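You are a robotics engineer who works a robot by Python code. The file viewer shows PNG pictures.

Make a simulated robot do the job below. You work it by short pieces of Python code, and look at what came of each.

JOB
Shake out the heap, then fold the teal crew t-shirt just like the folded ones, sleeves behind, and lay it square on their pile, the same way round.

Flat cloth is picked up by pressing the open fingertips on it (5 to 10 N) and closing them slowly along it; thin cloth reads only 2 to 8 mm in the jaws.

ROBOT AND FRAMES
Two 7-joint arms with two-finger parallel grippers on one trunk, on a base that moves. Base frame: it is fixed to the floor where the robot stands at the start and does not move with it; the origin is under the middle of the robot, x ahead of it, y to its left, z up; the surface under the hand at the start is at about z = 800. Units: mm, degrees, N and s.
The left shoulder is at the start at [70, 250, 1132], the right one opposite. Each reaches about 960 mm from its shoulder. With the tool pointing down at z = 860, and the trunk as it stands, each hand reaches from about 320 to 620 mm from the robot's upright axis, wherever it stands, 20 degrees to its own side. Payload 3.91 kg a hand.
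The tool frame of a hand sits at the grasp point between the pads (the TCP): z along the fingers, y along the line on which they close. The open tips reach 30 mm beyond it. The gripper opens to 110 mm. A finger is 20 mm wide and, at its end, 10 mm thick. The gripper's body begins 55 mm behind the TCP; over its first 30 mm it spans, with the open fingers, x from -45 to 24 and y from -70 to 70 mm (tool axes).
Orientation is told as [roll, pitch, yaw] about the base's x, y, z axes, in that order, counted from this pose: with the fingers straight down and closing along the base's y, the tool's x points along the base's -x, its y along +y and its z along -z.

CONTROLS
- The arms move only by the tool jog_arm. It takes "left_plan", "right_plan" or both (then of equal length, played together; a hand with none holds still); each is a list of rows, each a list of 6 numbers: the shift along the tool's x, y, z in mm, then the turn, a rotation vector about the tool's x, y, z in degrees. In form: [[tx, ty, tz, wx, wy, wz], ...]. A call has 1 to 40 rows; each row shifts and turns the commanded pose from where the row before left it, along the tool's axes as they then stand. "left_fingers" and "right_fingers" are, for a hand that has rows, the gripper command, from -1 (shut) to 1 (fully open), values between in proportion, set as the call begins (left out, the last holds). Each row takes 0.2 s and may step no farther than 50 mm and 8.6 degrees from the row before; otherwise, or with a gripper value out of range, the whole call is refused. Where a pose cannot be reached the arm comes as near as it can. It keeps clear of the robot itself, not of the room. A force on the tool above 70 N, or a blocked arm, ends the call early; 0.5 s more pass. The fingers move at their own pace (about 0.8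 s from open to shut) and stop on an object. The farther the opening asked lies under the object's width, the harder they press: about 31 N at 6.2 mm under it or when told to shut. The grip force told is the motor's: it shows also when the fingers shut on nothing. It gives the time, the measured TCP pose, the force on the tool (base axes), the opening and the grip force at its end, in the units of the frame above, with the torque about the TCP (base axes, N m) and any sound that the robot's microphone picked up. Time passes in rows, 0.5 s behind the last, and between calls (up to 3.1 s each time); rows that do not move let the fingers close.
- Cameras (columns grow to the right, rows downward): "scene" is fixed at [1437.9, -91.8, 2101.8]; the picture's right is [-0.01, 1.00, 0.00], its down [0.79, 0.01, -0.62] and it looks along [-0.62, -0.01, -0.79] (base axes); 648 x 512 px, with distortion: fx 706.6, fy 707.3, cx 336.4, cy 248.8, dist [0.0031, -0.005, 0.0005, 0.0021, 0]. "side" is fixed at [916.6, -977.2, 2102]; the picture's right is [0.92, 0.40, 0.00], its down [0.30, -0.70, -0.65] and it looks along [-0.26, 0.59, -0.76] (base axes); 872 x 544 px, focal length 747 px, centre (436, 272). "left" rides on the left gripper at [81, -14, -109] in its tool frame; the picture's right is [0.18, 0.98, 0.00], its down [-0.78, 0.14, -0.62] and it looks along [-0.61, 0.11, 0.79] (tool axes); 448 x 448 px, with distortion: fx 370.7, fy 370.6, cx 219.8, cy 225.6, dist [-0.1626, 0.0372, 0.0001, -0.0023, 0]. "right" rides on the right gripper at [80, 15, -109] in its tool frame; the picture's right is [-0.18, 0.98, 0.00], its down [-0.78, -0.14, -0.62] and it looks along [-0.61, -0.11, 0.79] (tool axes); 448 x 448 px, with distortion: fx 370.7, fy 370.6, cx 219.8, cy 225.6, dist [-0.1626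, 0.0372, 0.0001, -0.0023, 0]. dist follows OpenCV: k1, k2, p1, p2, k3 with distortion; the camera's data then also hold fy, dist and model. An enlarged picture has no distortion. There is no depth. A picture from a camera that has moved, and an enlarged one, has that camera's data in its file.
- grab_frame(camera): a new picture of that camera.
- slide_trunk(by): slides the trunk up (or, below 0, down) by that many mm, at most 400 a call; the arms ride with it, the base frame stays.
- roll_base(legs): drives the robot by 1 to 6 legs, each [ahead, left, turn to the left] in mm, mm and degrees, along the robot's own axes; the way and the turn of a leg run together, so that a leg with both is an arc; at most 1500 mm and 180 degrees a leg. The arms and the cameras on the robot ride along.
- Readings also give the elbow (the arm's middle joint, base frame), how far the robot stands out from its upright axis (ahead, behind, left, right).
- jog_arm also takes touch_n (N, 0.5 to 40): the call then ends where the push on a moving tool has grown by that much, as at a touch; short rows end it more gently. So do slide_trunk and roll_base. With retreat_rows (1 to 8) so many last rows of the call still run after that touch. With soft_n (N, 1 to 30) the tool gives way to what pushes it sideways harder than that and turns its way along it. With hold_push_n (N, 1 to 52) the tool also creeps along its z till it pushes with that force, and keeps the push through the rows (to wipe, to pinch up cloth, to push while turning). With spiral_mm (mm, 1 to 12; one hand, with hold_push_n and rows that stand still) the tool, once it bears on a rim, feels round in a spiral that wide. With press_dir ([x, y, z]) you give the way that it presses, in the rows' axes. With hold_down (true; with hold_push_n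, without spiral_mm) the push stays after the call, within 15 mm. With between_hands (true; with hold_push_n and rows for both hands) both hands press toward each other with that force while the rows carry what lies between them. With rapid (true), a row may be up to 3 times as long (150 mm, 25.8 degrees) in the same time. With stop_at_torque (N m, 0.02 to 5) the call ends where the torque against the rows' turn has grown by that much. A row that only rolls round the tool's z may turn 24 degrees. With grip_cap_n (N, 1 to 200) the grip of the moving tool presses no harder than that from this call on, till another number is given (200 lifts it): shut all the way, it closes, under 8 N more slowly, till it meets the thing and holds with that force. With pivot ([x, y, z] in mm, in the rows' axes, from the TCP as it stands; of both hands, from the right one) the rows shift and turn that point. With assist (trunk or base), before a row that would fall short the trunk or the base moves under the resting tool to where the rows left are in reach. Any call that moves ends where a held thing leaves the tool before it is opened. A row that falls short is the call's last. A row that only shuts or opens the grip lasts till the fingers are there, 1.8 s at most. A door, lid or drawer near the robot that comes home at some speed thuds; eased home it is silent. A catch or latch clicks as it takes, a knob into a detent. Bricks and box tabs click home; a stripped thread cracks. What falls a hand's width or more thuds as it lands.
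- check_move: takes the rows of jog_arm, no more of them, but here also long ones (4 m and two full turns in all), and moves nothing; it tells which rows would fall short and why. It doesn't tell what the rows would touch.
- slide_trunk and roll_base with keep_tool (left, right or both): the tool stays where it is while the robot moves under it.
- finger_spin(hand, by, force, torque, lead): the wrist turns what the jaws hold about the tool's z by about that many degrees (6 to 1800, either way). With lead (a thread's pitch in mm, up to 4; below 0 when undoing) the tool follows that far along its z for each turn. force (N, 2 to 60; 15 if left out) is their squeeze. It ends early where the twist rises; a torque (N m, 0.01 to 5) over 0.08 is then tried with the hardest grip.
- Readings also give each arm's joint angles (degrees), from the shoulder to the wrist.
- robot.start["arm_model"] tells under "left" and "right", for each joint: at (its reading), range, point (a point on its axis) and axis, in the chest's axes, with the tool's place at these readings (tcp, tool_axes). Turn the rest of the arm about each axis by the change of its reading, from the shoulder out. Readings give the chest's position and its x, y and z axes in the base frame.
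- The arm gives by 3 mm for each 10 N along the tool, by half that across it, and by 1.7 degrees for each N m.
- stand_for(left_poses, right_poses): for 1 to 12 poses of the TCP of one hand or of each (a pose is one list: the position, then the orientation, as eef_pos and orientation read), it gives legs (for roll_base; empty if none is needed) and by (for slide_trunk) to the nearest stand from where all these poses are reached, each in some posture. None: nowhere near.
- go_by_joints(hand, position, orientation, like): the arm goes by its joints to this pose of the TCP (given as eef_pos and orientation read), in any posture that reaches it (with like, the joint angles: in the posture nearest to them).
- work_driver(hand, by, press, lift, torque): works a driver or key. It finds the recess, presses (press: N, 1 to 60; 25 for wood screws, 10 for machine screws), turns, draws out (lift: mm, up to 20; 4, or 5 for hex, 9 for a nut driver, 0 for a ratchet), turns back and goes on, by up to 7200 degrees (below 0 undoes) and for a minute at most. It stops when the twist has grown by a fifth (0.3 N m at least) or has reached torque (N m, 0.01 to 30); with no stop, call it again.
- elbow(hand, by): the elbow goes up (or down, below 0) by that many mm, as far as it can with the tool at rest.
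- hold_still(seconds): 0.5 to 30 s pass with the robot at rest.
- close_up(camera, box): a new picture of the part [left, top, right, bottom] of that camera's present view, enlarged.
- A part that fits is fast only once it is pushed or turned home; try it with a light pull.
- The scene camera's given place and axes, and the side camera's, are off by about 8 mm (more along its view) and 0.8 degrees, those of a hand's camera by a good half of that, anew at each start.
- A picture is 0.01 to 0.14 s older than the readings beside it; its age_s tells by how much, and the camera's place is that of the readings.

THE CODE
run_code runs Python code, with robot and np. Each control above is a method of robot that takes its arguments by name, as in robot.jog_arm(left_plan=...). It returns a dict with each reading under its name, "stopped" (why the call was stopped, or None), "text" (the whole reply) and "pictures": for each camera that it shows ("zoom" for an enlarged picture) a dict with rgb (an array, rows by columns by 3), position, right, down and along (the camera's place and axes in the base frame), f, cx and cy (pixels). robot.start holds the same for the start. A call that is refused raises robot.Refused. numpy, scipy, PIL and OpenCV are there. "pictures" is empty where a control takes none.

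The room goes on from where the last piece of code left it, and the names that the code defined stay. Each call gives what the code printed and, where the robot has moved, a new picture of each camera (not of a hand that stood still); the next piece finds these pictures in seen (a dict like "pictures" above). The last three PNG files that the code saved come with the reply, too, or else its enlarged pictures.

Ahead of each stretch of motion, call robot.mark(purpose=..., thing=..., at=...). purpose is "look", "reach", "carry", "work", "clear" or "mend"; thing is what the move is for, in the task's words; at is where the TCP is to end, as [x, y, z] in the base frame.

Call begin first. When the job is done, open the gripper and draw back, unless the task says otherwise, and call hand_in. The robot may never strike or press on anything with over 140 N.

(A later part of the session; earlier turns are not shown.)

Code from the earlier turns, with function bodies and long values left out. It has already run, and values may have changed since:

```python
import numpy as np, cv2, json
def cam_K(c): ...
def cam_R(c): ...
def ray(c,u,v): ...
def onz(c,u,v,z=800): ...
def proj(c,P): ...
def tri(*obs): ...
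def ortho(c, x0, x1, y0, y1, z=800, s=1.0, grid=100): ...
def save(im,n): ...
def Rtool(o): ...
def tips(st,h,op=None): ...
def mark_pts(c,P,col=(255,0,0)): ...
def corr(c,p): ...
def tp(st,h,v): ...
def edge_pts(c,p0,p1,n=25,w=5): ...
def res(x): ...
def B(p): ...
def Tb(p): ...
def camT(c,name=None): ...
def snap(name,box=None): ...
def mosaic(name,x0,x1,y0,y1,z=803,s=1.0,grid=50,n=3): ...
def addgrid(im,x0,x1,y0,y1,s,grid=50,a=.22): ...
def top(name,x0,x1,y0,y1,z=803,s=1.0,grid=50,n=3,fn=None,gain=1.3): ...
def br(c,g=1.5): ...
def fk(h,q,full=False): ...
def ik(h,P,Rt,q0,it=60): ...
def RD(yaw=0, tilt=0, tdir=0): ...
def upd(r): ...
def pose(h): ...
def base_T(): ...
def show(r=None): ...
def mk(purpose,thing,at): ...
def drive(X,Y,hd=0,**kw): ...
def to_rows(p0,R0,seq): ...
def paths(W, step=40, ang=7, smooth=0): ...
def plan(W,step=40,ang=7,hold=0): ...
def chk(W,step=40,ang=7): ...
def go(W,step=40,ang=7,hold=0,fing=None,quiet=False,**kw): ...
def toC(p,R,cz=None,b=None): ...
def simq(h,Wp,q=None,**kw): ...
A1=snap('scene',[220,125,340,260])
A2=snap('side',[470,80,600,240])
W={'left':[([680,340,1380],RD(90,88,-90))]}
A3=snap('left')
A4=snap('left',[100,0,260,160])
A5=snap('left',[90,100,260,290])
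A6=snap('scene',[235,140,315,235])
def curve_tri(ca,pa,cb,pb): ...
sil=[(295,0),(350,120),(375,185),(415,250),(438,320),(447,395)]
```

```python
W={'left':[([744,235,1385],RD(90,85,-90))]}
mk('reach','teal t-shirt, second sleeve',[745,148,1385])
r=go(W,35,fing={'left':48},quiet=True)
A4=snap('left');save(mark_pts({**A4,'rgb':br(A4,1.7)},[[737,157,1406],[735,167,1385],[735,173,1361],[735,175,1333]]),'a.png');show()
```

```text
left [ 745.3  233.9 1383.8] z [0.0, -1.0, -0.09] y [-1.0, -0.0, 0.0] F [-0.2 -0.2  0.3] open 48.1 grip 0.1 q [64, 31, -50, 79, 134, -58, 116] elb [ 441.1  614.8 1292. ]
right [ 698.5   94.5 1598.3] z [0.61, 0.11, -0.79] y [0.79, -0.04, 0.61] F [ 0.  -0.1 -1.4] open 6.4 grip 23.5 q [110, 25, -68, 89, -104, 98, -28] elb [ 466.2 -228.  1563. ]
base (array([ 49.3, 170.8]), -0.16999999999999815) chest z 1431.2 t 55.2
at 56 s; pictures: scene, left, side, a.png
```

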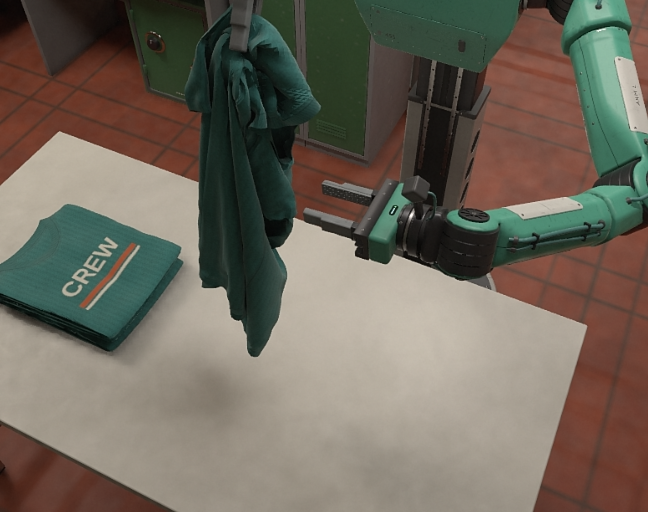

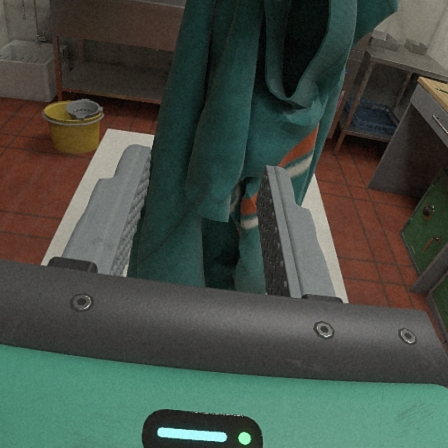

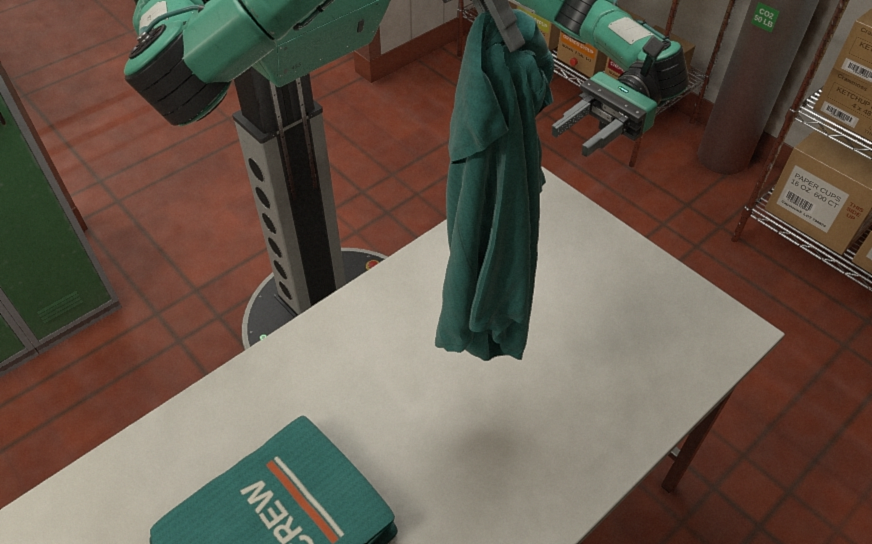

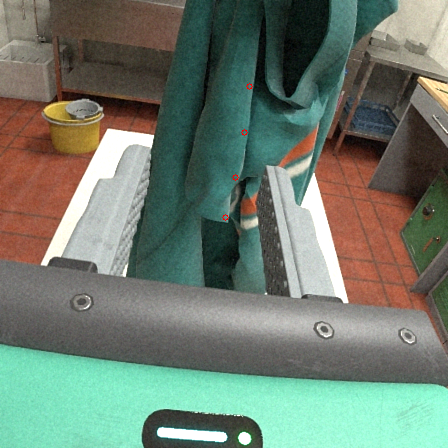

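```python
r=go({'left':[([747,152,1380],RD(90,85,-90))]},22,hold=1,quiet=True)
a=snap('left');save(br(a,1.7),'a.png')
r=upd(robot.jog_arm(left_plan=[[0]*6]*2,left_fingers=-1));show(r)
```

```text
left [ 746.3  153.1 1379.8] z [-0.01, -1.0, -0.1] y [-1.0, 0.01, -0.0] F [-0.3 -0.1  0.3] open 3.2 grip 31.1 q [67, 23, -55, 77, 130, -53, 117] elb [ 466.5  567.2 1295.3]
right [ 698.2   94.5 1598.4] z [0.61, 0.11, -0.79] y [0.79, -0.04, 0.61] F [ 0.1  0.2 -1.4] open 6.4 grip 23.6 q [110, 25, -68, 89, -104, 98, -28] elb [ 466.2 -228.  1563. ]
base (array([ 49.3, 170.8]), -0.16999999999999815) chest z 1430.8 t 59.9
at 60 s; pictures: scene, left, side, a.png
```

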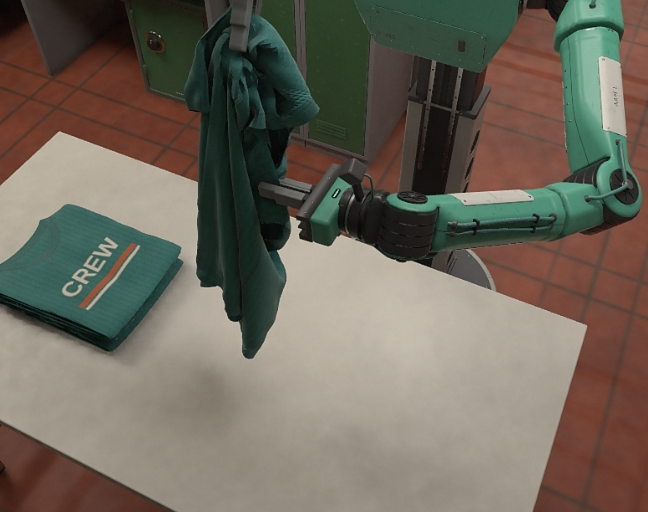

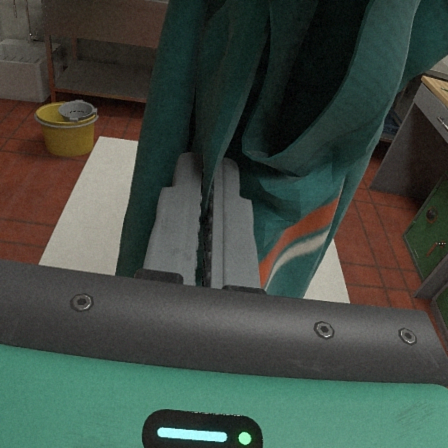

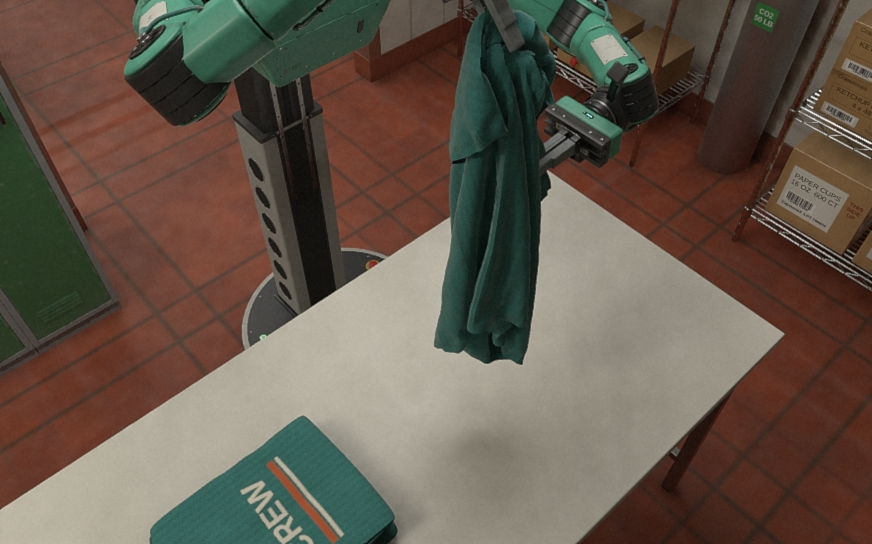

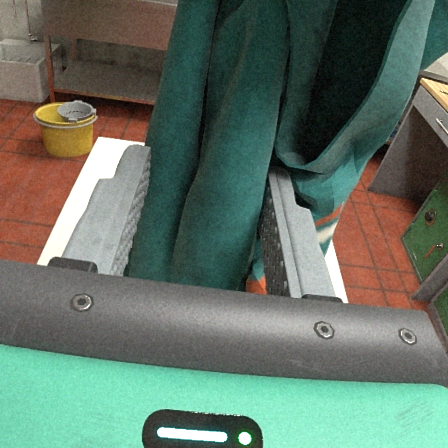

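```python
mk('work','teal t-shirt: spread it',[810,370,1470])
r=go({'left':[([765,225,1425],RD(90,85,-90)),([778,265,1475],RD(85,85,-95))]},30,quiet=True)
r=go({'left':[([815,370,1465],RD(80,85,-100))]},10,touch_n=5)
A1=snap('scene',[160,0,420,200]);save(br(A1,1.9),'a.png')
```

```text
STOPPED: stopped in row 9 (left hand): the force on the tool changed by as much as was asked; the commanded pose now lies on the row's line, as far along as the tool got
left [ 802.6  333.1 1469.1] z [-0.14, -0.99, -0.08] y [-0.99, 0.15, -0.0] F [-1.2 -3.2  0.9] open 3.0 grip 31.1 q [78, 26, -47, 51, 139, -87, 110] elb [ 478.4  586.8 1371.1]
right [ 698.9   97.1 1596.6] z [0.61, 0.12, -0.78] y [0.79, -0.04, 0.61] F [ 1.2  3.3 -2.2] open 6.4 grip 23.5 q [109, 25, -68, 90, -104, 98, -28] elb [ 467.  -227.5 1562.9]
base (array([ 49.3, 170.8]), -0.16999999999999815) chest z 1432.5 t 66.9
at 68 s; pictures: scene, left, side, a.png
```

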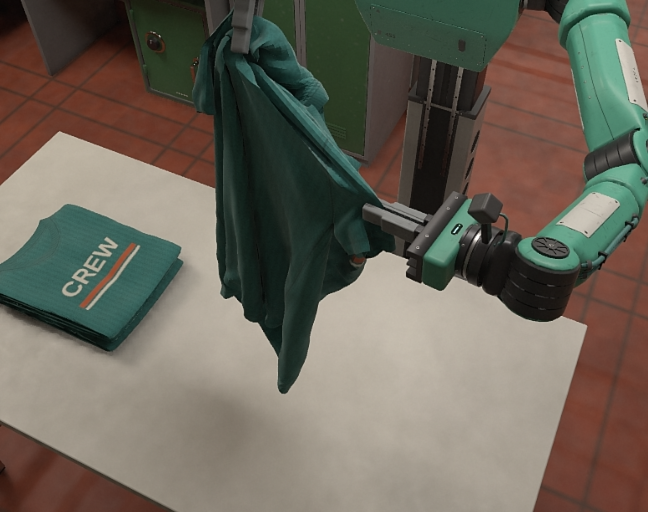

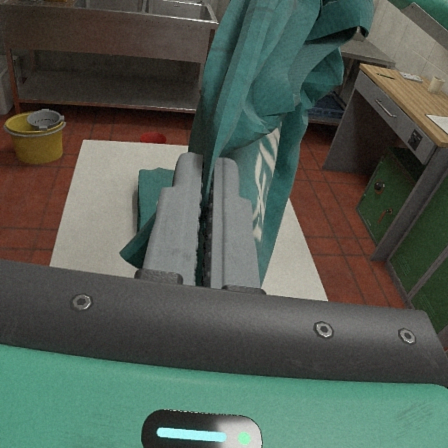

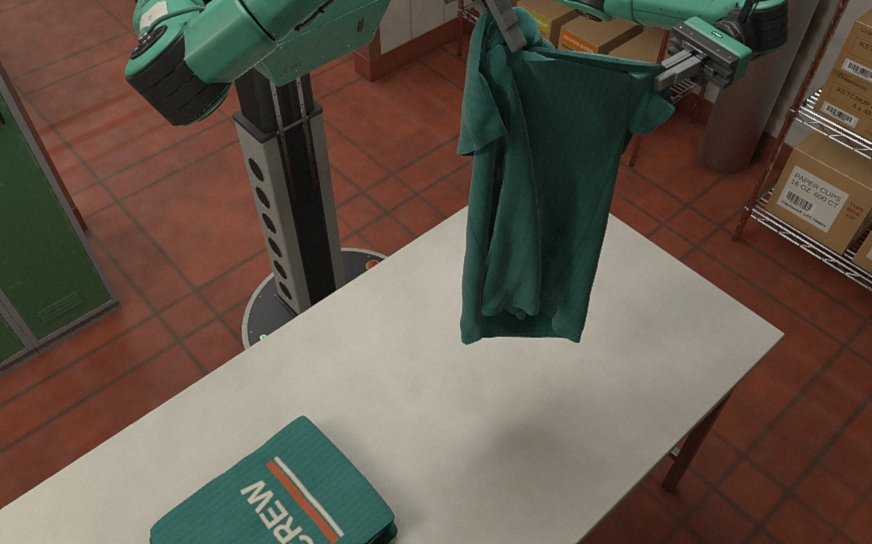

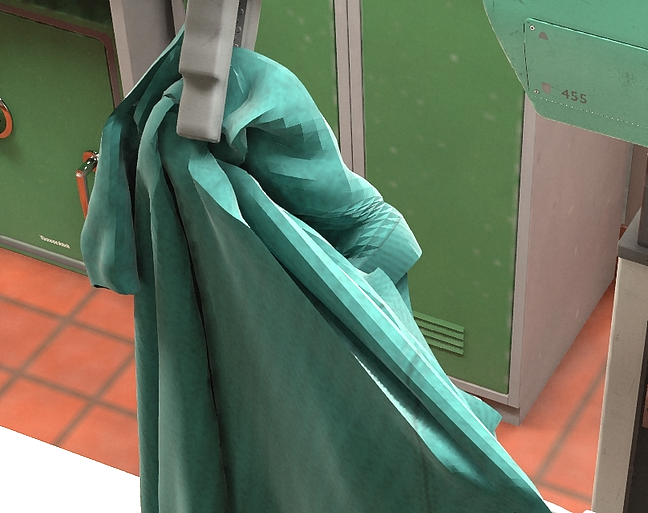

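```python
p,R=pose('right')
r=go({'right':[(p+np.array([-16,-42,0]),R)]},5,fing={'right':0},grip_cap_n=7,touch_n=4)
A1=snap('scene',[140,0,400,200]);save(br(A1,1.9),'a.png')
```

```text
STOPPED: stopped in row 5 (right hand): the force on the tool changed by as much as was asked; the commanded pose now lies on the row's line, as far along as the tool got
left [ 800.9  330.4 1469.8] z [-0.15, -0.99, -0.08] y [-0.99, 0.15, -0.01] F [-1.8 -5.   1.4] open 3.0 grip 30.9 q [78, 26, -47, 51, 139, -86, 110] elb [ 478.7  586.  1370. ]
right [ 693.3   84.3 1596.5] z [0.61, 0.13, -0.79] y [0.79, -0.03, 0.61] F [ 1.7  5.  -3. ] open 6.2 grip 22.6 q [109, 27, -67, 91, -103, 98, -28] elb [ 462.  -240.8 1559.3]
base (array([ 49.3, 170.8]), -0.16999999999999815) chest z 1432.4 t 69.4
at 70 s; pictures: scene, right, side, a.png
```

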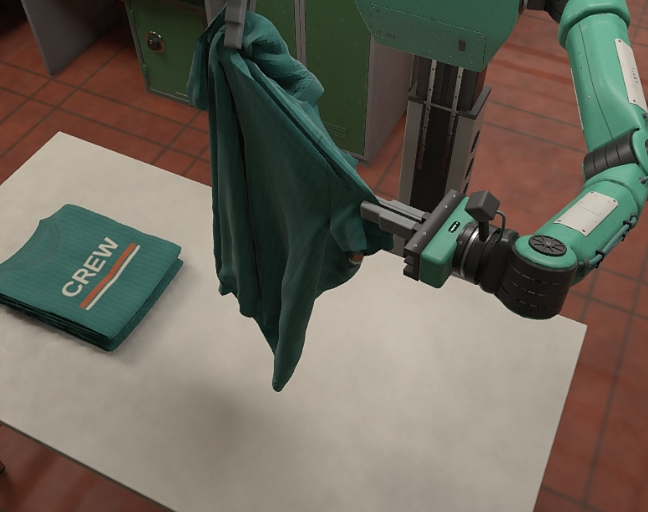

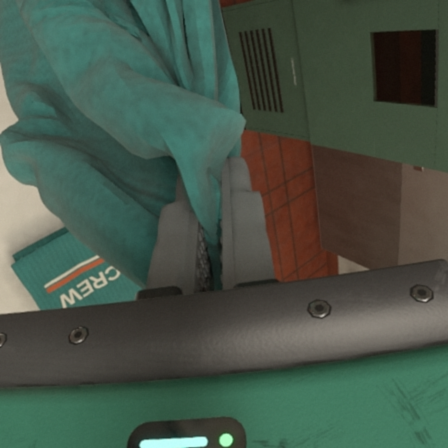

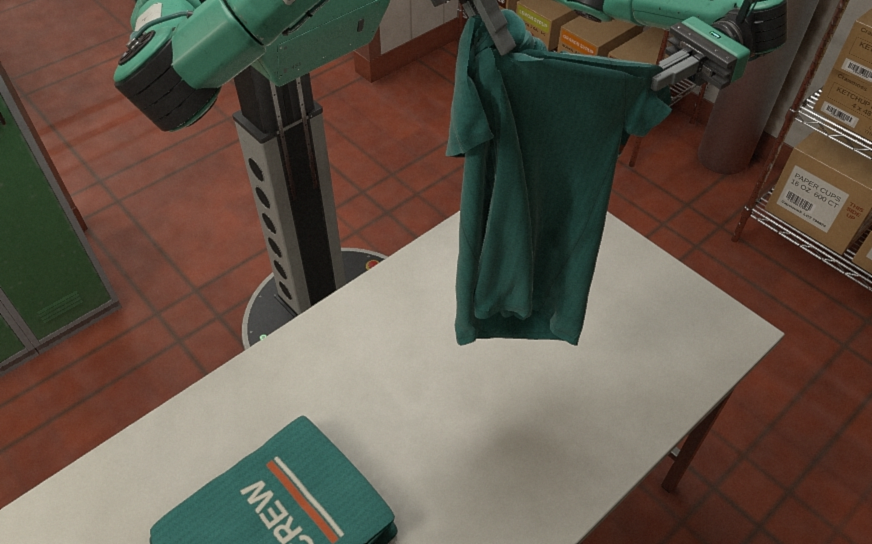

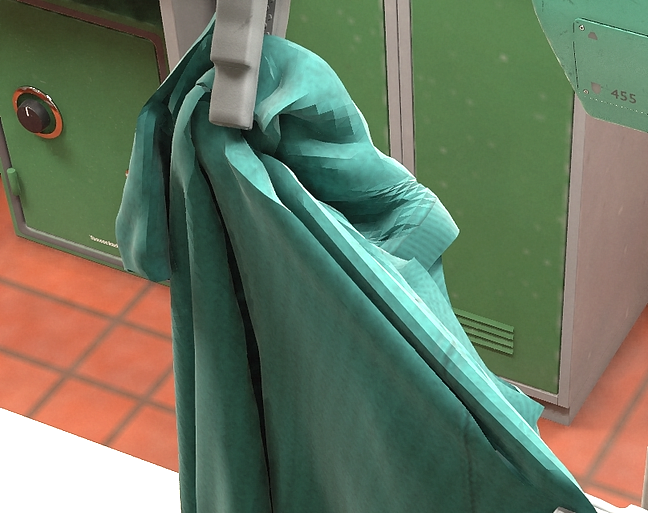

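```python
W={'left':[([775,290,1570],RD(85,60,-95)),([750,230,1650],RD(85,38,-85))],'right':[([690,60,1540],RD(-90,35,25)),([685,30,1480],RD(-95,35,45))]}
for h in W: simq(h,W[h])
c=chk(W,30)
if 'every row' in c['text']:
    mk('mend','teal t-shirt: free the caught fold',[685,30,1480])
    r=go(W,30,grip_cap_n=200)
```

```text
left [111.9  14.5 -67.   45.8 114.9 -97.6 130.6]
right [ 91.4  39.4 -60.9  98.9 -92.8  85.6 -25.7]
rows 8
every row is in reach
left [ 749.7  225.  1647.5] z [0.05, -0.61, -0.79] y [-0.99, 0.05, -0.11] F [-1.2 -4.4 -5.7] open 3.2 grip 30.8 q [112, 15, -66, 48, 114, -98, 132] elb [ 478.8  506.9 1586.1]
right [ 683.4   24.3 1483.1] z [0.42, 0.41, -0.81] y [0.91, -0.17, 0.38] F [1.4 4.3 5.1] open 6.2 grip 23.1 q [92, 41, -60, 101, -93, 86, -25] elb [ 433.6 -324.4 1453.8]
base (array([ 49.2, 170.6]), -0.16999999999999815) chest z 1433.0 t 72.8
at 73 s; pictures: scene, right, left, side
```

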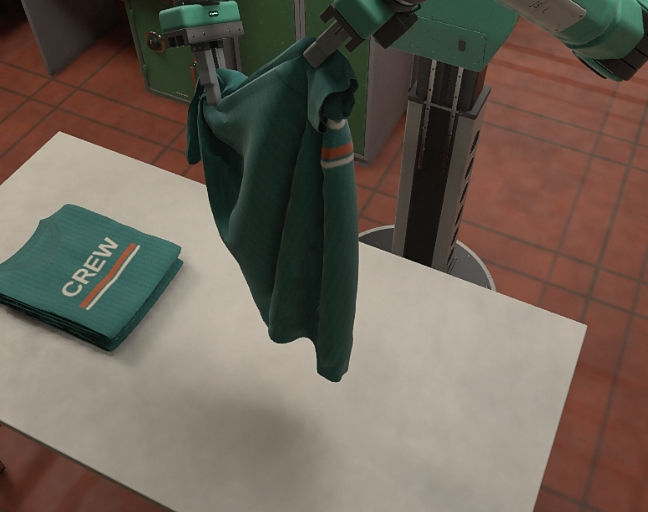

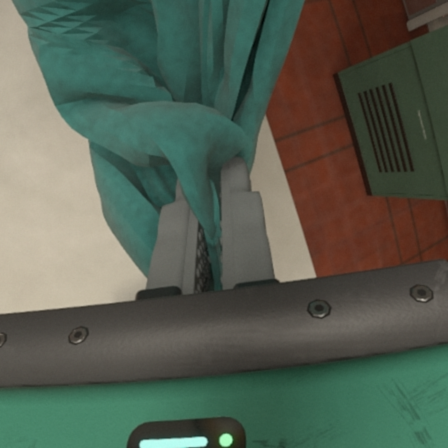

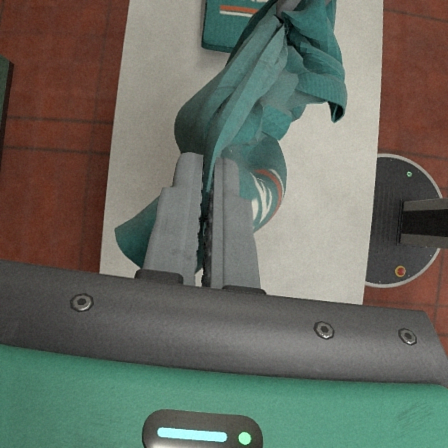

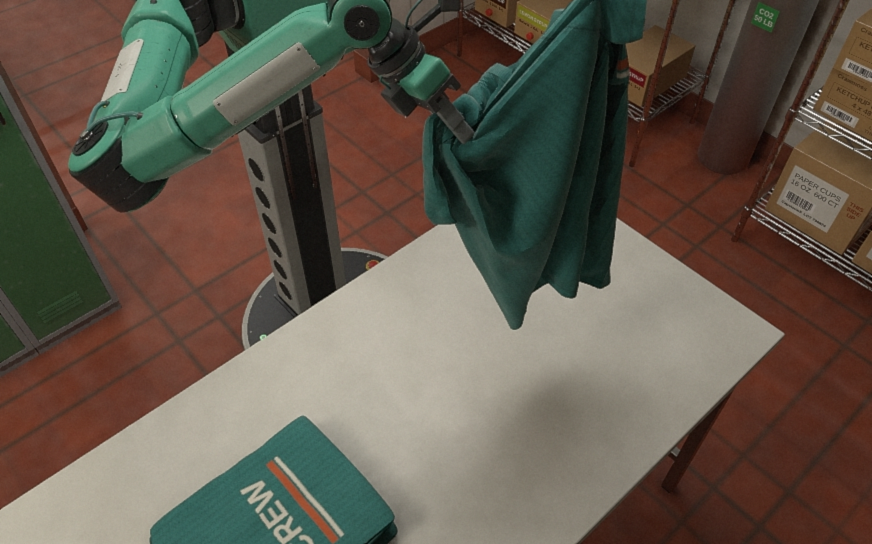

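```python
W={'right':[([683,24,1484],None),([655,-25,1500],RD(-100,42,52)),([650,-40,1380],RD(-108,65,66)),([660,-10,1230],RD(-110,85,70))]}
simq('right',W['right'])
c=chk(W,35)
if 'every row' in c['text']:
    mk('mend','teal t-shirt shoulder',[660,-10,1230])
    r=go(W,[35,18,35,35],fing={'right':70},hold=2)
```

```text
right [ 31.3  48.1 -36.9 100.3 -51.6  40.  -71.4]
rows 13
every row is in reach
left [ 750.9  229.6 1649.2] z [0.06, -0.61, -0.79] y [-0.99, 0.04, -0.11] F [-0.1  0.2 -1. ] open 3.0 grip 30.9 q [112, 15, -66, 48, 114, -98, 132] elb [ 478.1  508.6 1585.9]
right [ 659.2   -8.3 1229.7] z [0.34, 0.93, -0.1] y [0.94, -0.35, -0.01] F [1.  0.8 1.3] open 69.5 grip 0.0 q [31, 49, -37, 102, -52, 39, -70] elb [ 271.7 -372.4 1210.1]
base (array([ 49.3, 170.8]), -0.16999999999999815) chest z 1432.6 t 80.1
at 80 s; pictures: scene, right, side
```

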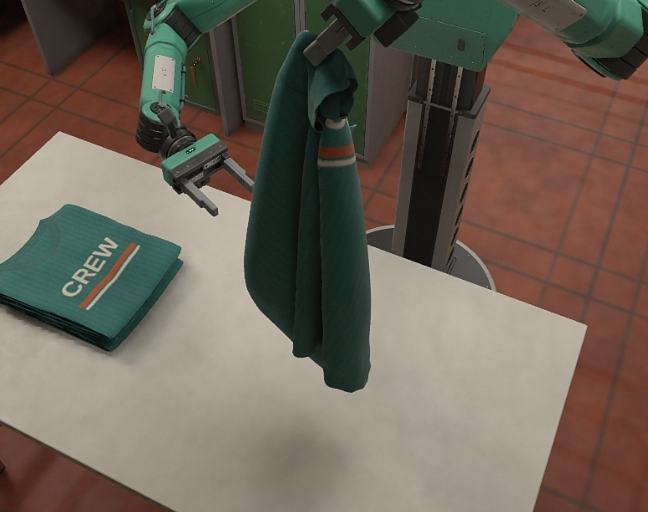

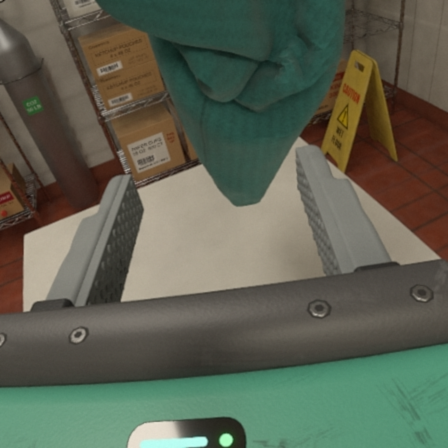

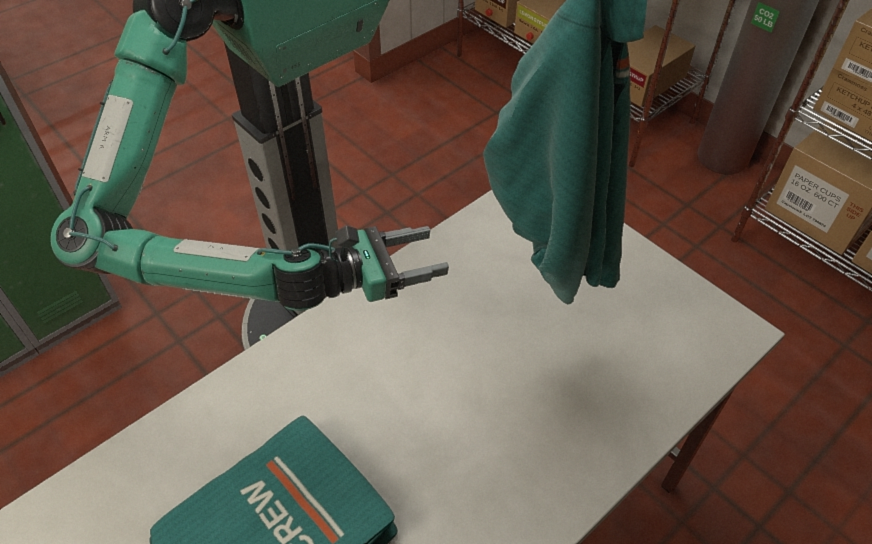

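```python
A1=snap('right',[140,0,360,220]);A2=snap('side',[420,20,700,310]);A3=snap('scene',[220,20,420,200])
save(br(A1,2),'a.png');save(br(A2,1.9),'b.png');save(br(A3,1.9),'c.png')
SC=snap('scene');SD=snap('side')
print(tri((SC,247,287),(SD,485,155)),tri((SC,300,355),(SD,568,300)),tri((SC,350,390),(SD,605,285)))
```

```text
(array([ 747.6,  124.6, 1302.3]), [101.6, 101.6]) (array([ 802.5,  204.3, 1058.3]), [1.2, 1.2]) (array([ 811.4,  301.9, 1028.5]), [0.6, 0.6])
at 83 s; pictures: a.png, b.png, c.png
```

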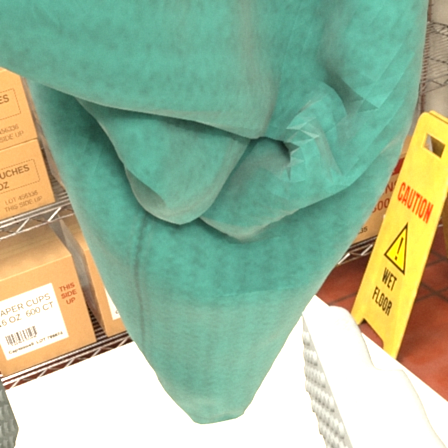

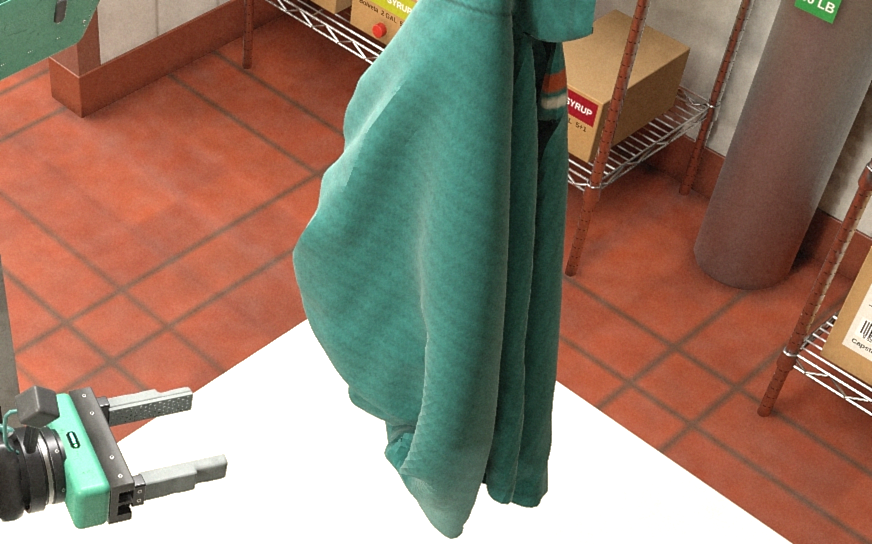

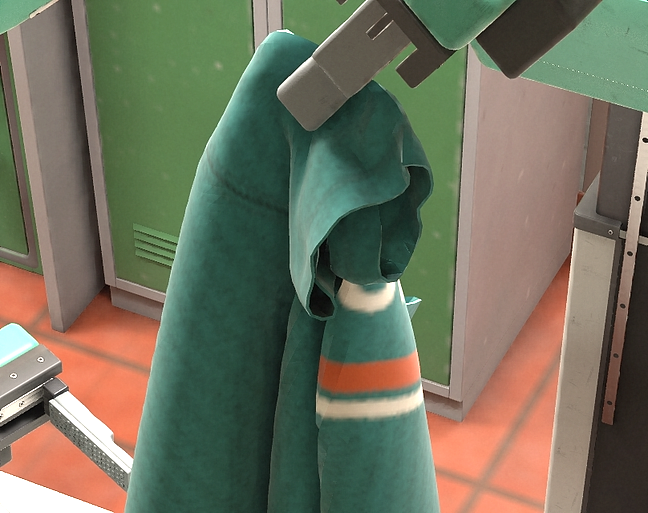

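```python
A4=snap('left');A5=snap('left',[130,40,350,260]);A6=snap('right',[150,0,350,130])
save(br(A4,1.7),'a.png');save(br(A5,1.9),'b.png');save(br(A6,1.9),'c.png')
```

```text
at 83 s; pictures: a.png, b.png, c.png
```

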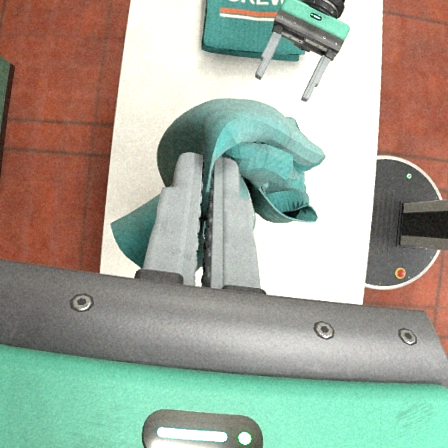

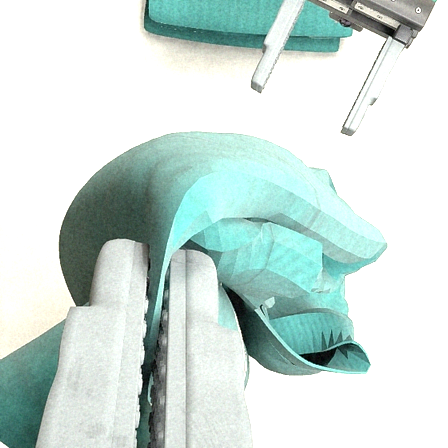

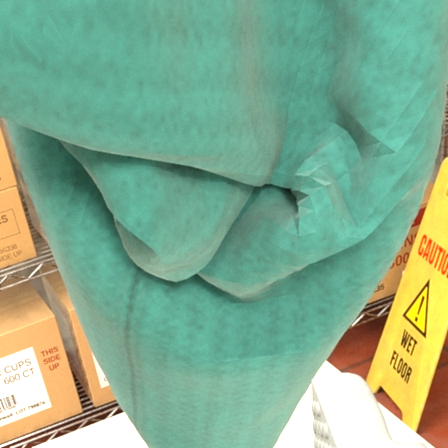

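```python
print('stripe',tri((A3,345,380),(A2,553,83)))
print('armhole top',tri((A3,208,150),(A2,425,3)))
print('collar tip',tri((A3,420,300),(A5,368,368)))
print('bulge',tri((A2,295,255),(A5,385,245)))
print('low', tri((SC,300,355),(A1,218,420)), tri((SC,350,390),(A1,218,420)))
print('fold', tri((A2,392,450),(A1,170,220)),tri((A2,352,395),(A1,255,135)))
A7=snap('scene',[290,50,380,180]);A8=snap('side',[560,0,680,100]);A9=snap('scene',[220,170,400,400])
save(br(A7,2),'a.png');save(br(A8,1.9),'b.png');save(br(A9,1.9),'c.png')
```

```text
stripe (array([ 778.2,  243.3, 1515.3]), [0.2, 0.2])
armhole top (array([ 727.5,  157.9, 1580.4]), [9.1, 9.1])
collar tip (array([ 665.6,  223.2, 1463.1]), [4.4, 4.4])
bulge (array([ 634. ,  136. , 1326.5]), [5.8, 5.8])
low (array([ 765.1,  203.4, 1023.3]), [21.8, 21.8]) (array([775.4, 289.5, 959.4]), [2.9, 2.9])
fold (array([ 740.6,  170.2, 1171.9]), [20.2, 20.2]) (array([ 737.8,  114.3, 1240.8]), [7.3, 7.3])
at 83 s; pictures: a.png, b.png, c.png
```

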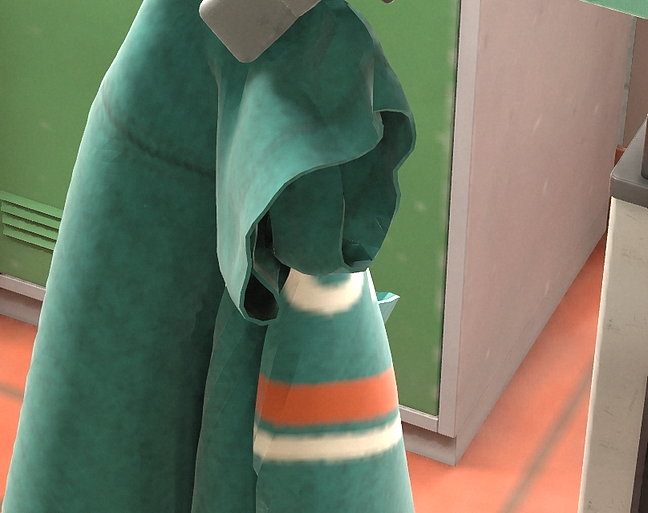

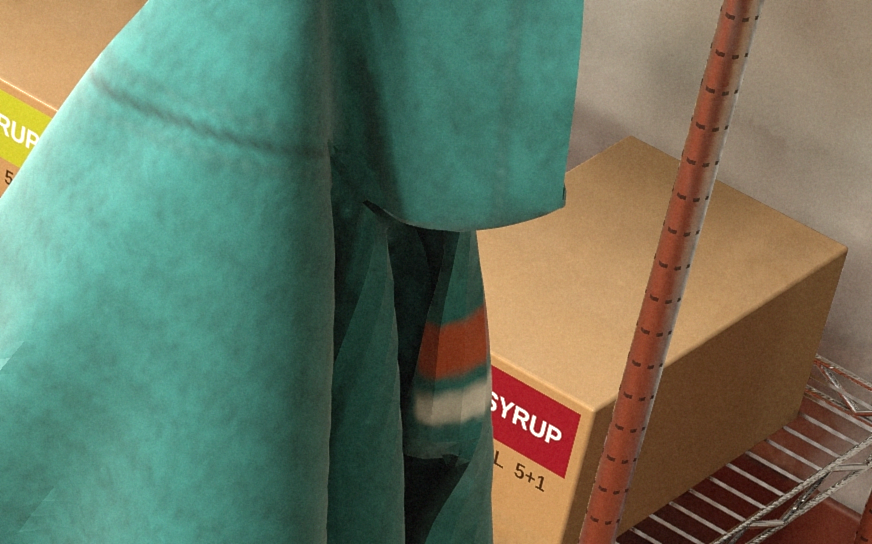

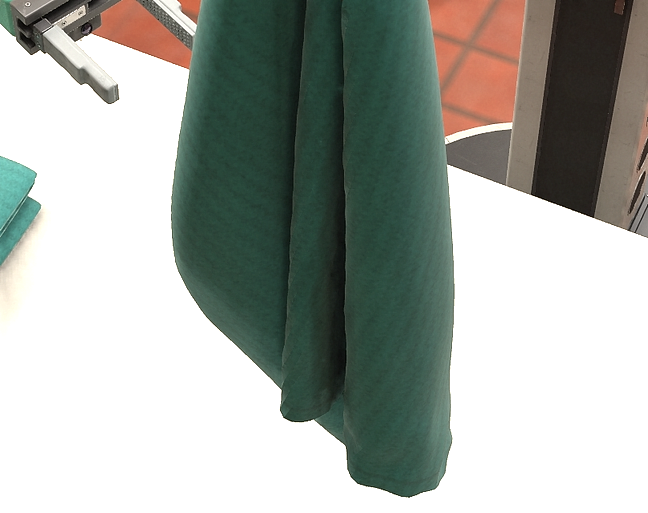

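```python
W={'right':[([560,30,1330],RD(-130,88,50))]}
simq('right',W['right'])
c=chk(W,35)
if 'every row' in c['text']:
    mk('reach','teal t-shirt shoulder',[560,30,1330])
    r=go(W,35,hold=1)
    B1=snap('right');B2=snap('right',[110,0,370,260]);save(br(B2,1.8),'a.png')
```

```text
right [  86.8   67.9 -105.6  134.3  -42.8  -20.4  -58.8]
rows 5
every row is in reach
left [ 751.3  229.5 1649.2] z [0.06, -0.61, -0.79] y [-0.99, 0.04, -0.11] F [ 0.1 -0.  -0.9] open 3.0 grip 30.7 q [112, 15, -66, 48, 114, -98, 132] elb [ 478.9  509.1 1586. ]
right [ 560.    30.8 1329.1] z [0.64, 0.77, -0.04] y [0.77, -0.64, 0.0] F [0.8 0.5 1. ] open 69.5 grip 0.1 q [89, 69, -107, 135, -42, -21, -60] elb [ 283.  -442.1 1424.1]
base (array([ 49.3, 170.8]), -0.16999999999999815) chest z 1433.5 t 86.1
at 87 s; pictures: scene, right, side, a.png
```

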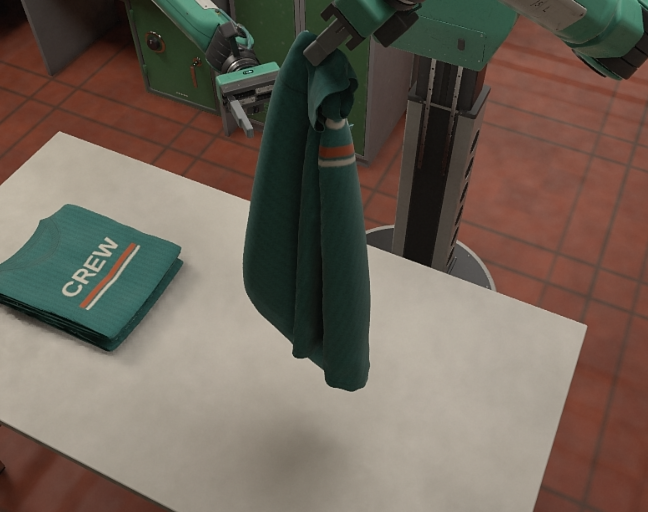

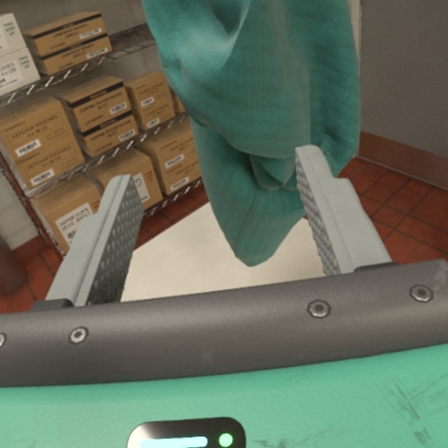

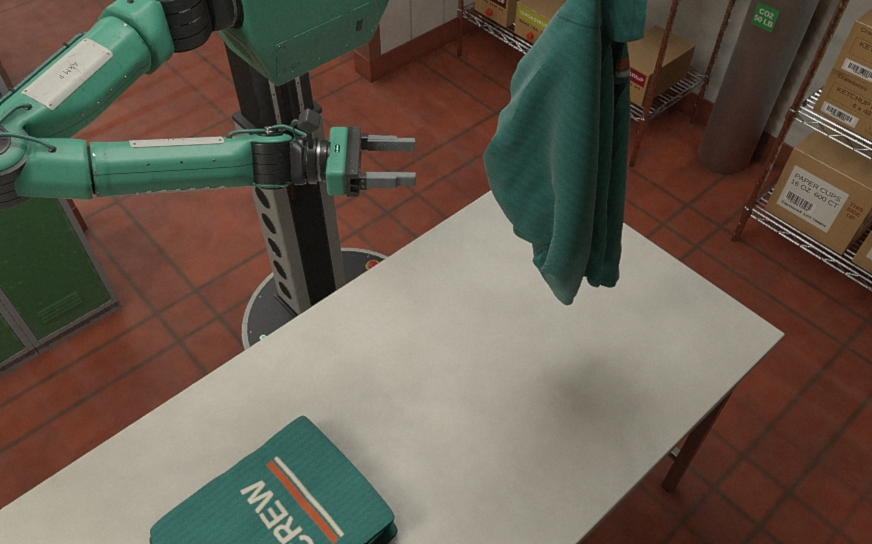

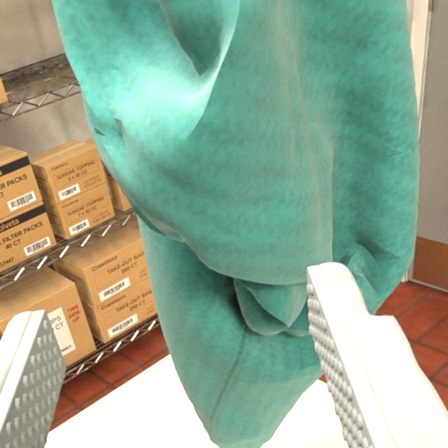

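```python
W={'left':[([745,480,1500],RD(85,38,-85)),([740,470,1300],RD(85,30,-85)),([725,220,1040],RD(88,35,-75)),([700,-20,868],RD(90,45,-65))],
   'right':[([500,-80,1320],RD(-130,60,50)),([480,-180,1290],RD(-135,35,50)),([470,-230,1250],RD(-140,15,50)),([470,-250,1220],RD(-145,0,50))]}
for h in W: simq(h,W[h])
c=chk(W,40)
```

```text
left [ 47.5  -9.6 -80.3  32.7  82.9 -23.9 113.8]
  short [ 500.  -80. 1320.] 7
  short [ 495.  -105.  1312.5] 16
  short [ 490. -130. 1305.] 23
  short [ 485.  -155.  1297.5] 29
  short [ 480. -180. 1290.] 34
  short [ 476.7 -196.7 1276.7] 32
  short [ 473.3 -213.3 1263.3] 30
  short [ 470. -230. 1250.] 28
  short [ 470.  -236.7 1240. ] 21
  short [ 470.  -243.3 1230. ] 15
  short [ 470. -250. 1220.] 8
right [ 137.2   79.4 -146.   125.7   89.9  -78.6 -171. ]
rows 32
right hand would fall short: row 8, 9, 10, 11, 12, 13, 14 (row 8: joint 3, 7 at its end (1 is at the shoulder); short by 12.0 mm and 2.0 degrees; another posture of the arm reaches the last pose; with assist the robot looks for a place from which the rows are in reach)
at 87 s; pictures: scene, side
```

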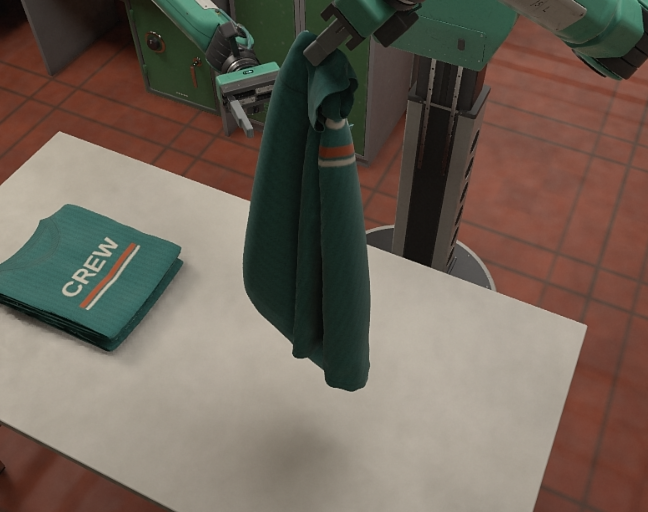

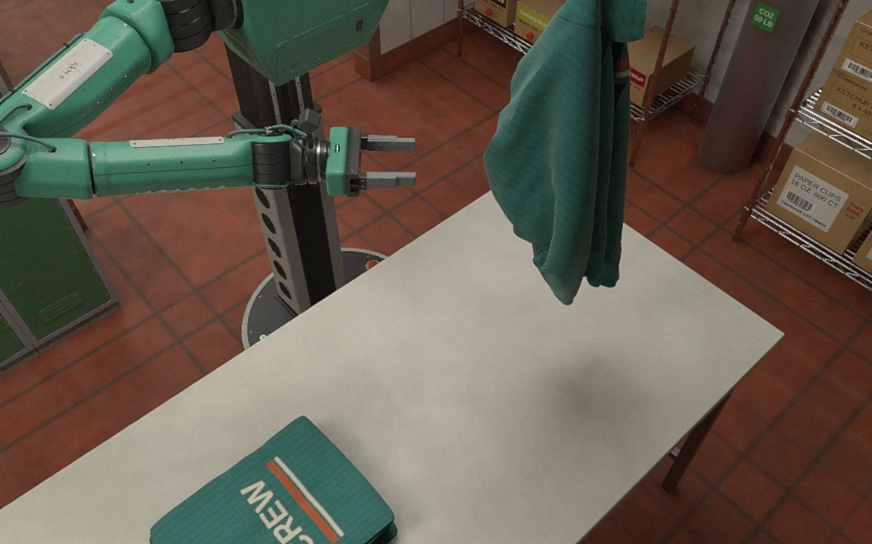

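```python
W['right']=[([590,-60,1290],RD(-105,72,75)),([560,-170,1270],RD(-110,35,70)),([520,-230,1240],RD(-115,12,60)),([500,-260,1200],RD(-120,0,50))]
simq('right',W['right'])
c=chk(W,40)
if 'every row' in c['text']:
    mk('mend','teal t-shirt: lay it out to free the caught fold',[700,-20,868])
    r=go(W,40,hold=1)
```

```text
right [ 69.   80.8 -74.5 119.  -95.3  87.2 -22.3]
rows 32
every row is in reach
left [698.8 -19.9 868. ] z [0.3, -0.64, -0.71] y [-0.95, -0.11, -0.3] F [0.2 0.3 0.6] open 3.0 grip 30.4 q [47, -9, -80, 35, 80, -24, 116] elb [ 409.6  343.8 1170.1]
right [ 500.1 -260.8 1200.4] z [0.0, -0.0, -1.0] y [0.87, -0.5, 0.0] F [0.3 0.7 1.4] open 69.5 grip 0.0 q [63, 82, -68, 120, -96, 88, -22] elb [ 191.1 -469.9 1404.9]
base (array([ 49.3, 170.8]), -0.16999999999999815) chest z 1432.9 t 94.5
at 95 s; pictures: scene, right, left, side
```

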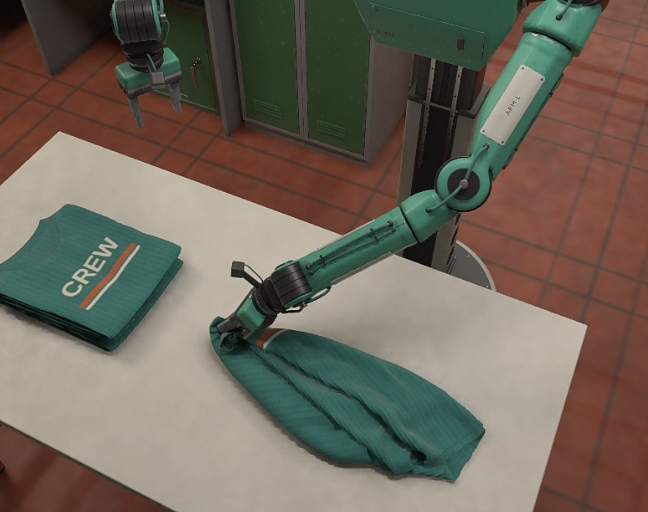

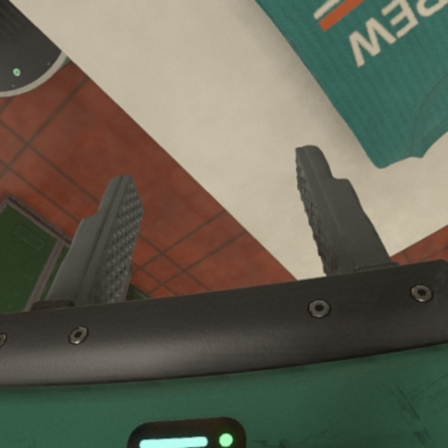

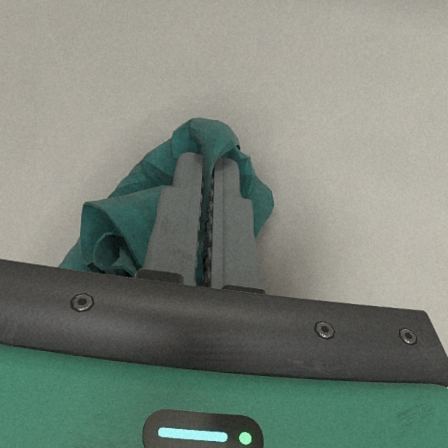

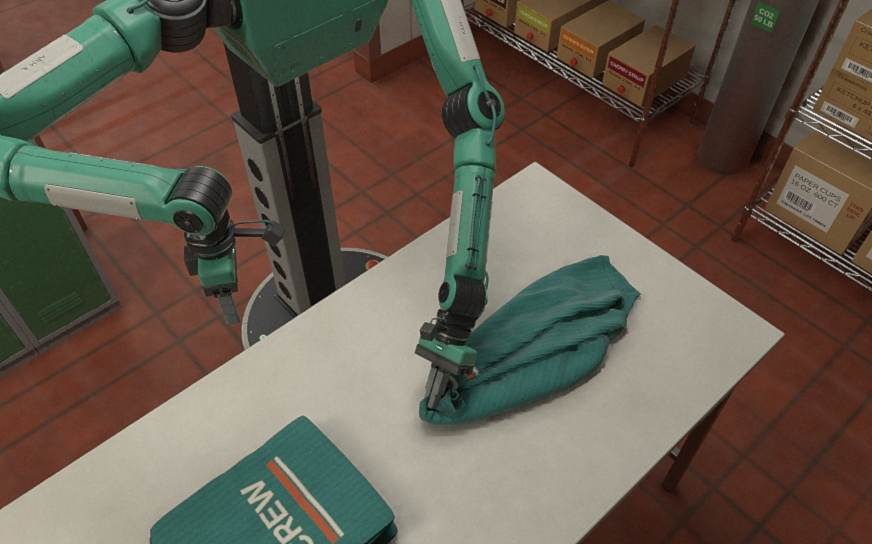

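```python
top('scene',480,960,-120,620,820,1.35,fn='a.png',gain=1.7);top('side',480,960,-120,620,820,1.35,fn='b.png',gain=1.7)
A1=snap('scene',[350,370,500,490]);save(br(A1,1.9),'c.png')
```

```text
at 95 s; pictures: a.png, b.png, c.png
```

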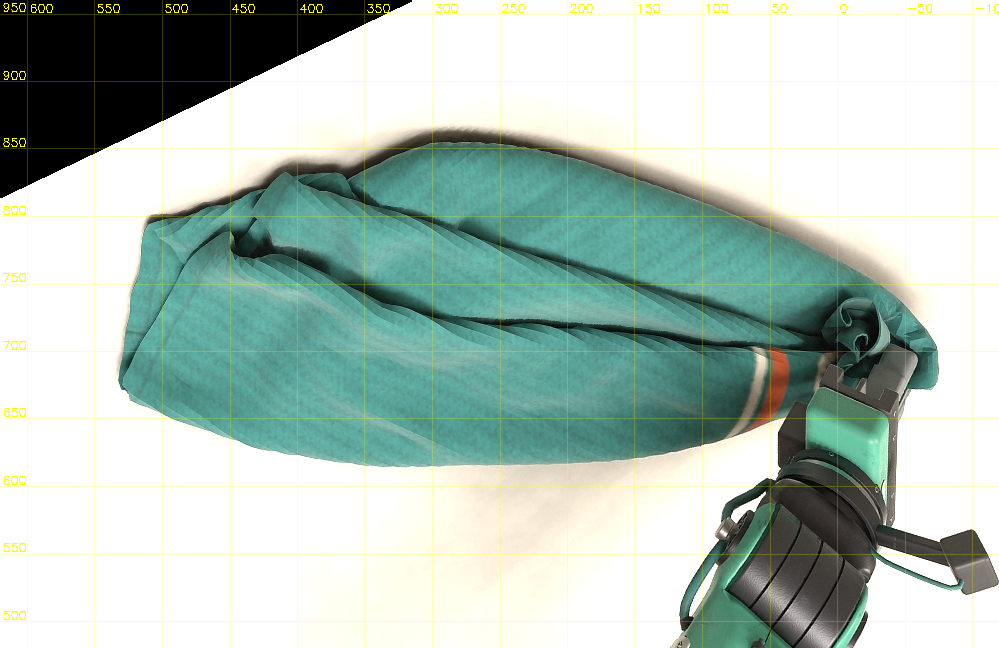

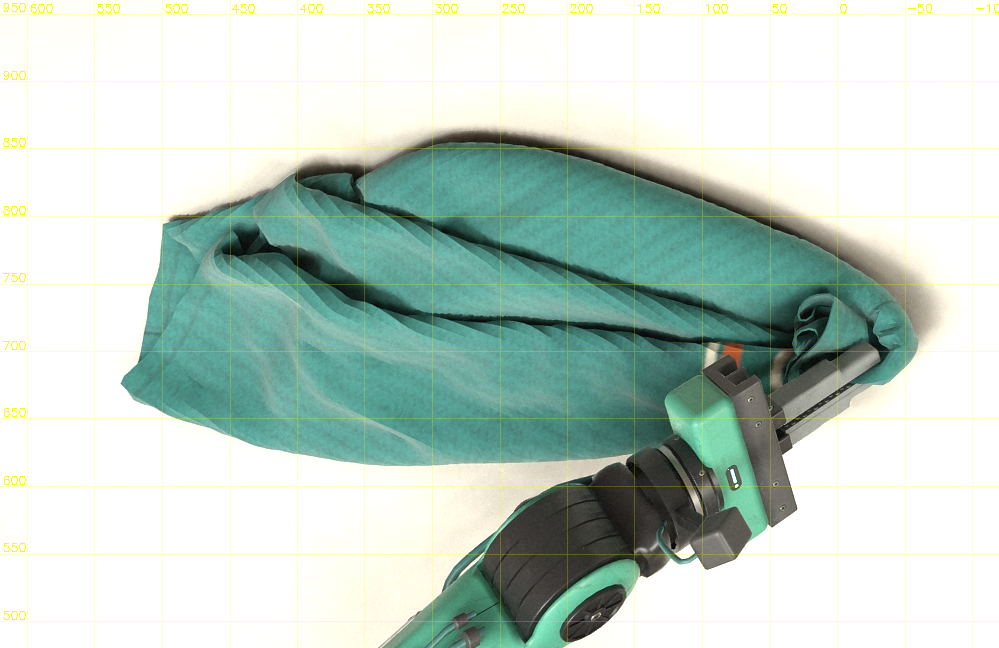

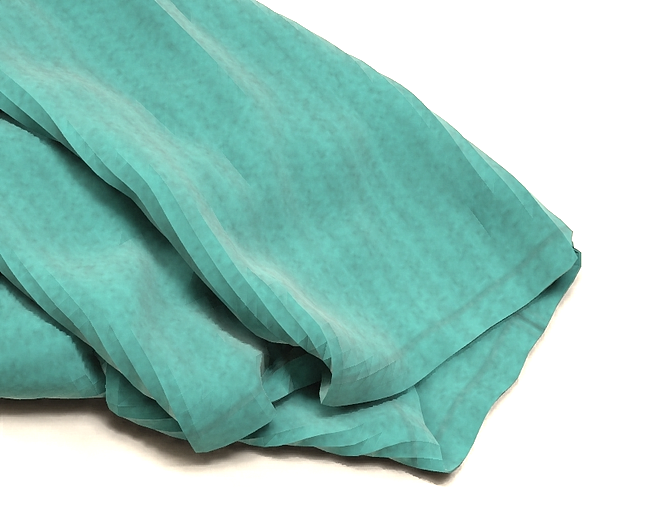

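```python
p,R=pose('left')
W={'left':[(p,R),(p-R[:,2]*30+np.array([0,0,50]),R),([660,200,1060],RD(60,20,-50)),([620,470,1080],RD(20,0,0))]}
simq('left',W['left'])
c=chk(W,40)
if 'every row' in c['text']:
    mk('clear','teal t-shirt sleeve',[620,470,1080])
    r=upd(robot.jog_arm(left_plan=[[0]*6]*1,left_fingers=0.0))
    W['left']=W['left'][1:]
    r=go(W,[25,45,45])
```

```text
left [  81.2   52.  -102.9   99.4   81.1  -71.6   69.6]
rows 16
every row is in reach
left [ 616.5  470.2 1078. ] z [0.01, -0.0, -1.0] y [-0.35, 0.94, -0.01] F [0.2 0.3 0. ] open 54.7 grip 0.1 q [82, 52, -104, 101, 81, -71, 71] elb [ 373.8  728.  1392. ]
right [ 500.1 -260.7 1200.4] z [0.0, -0.0, -1.0] y [0.87, -0.5, 0.0] F [0.4 0.4 1.4] open 69.5 grip 0.0 q [63, 82, -68, 120, -96, 88, -22] elb [ 191.1 -469.9 1404.9]
base (array([ 49.3, 170.8]), -0.16999999999999815) chest z 1432.0 t 99.8
at 100 s; pictures: scene, left, side
```

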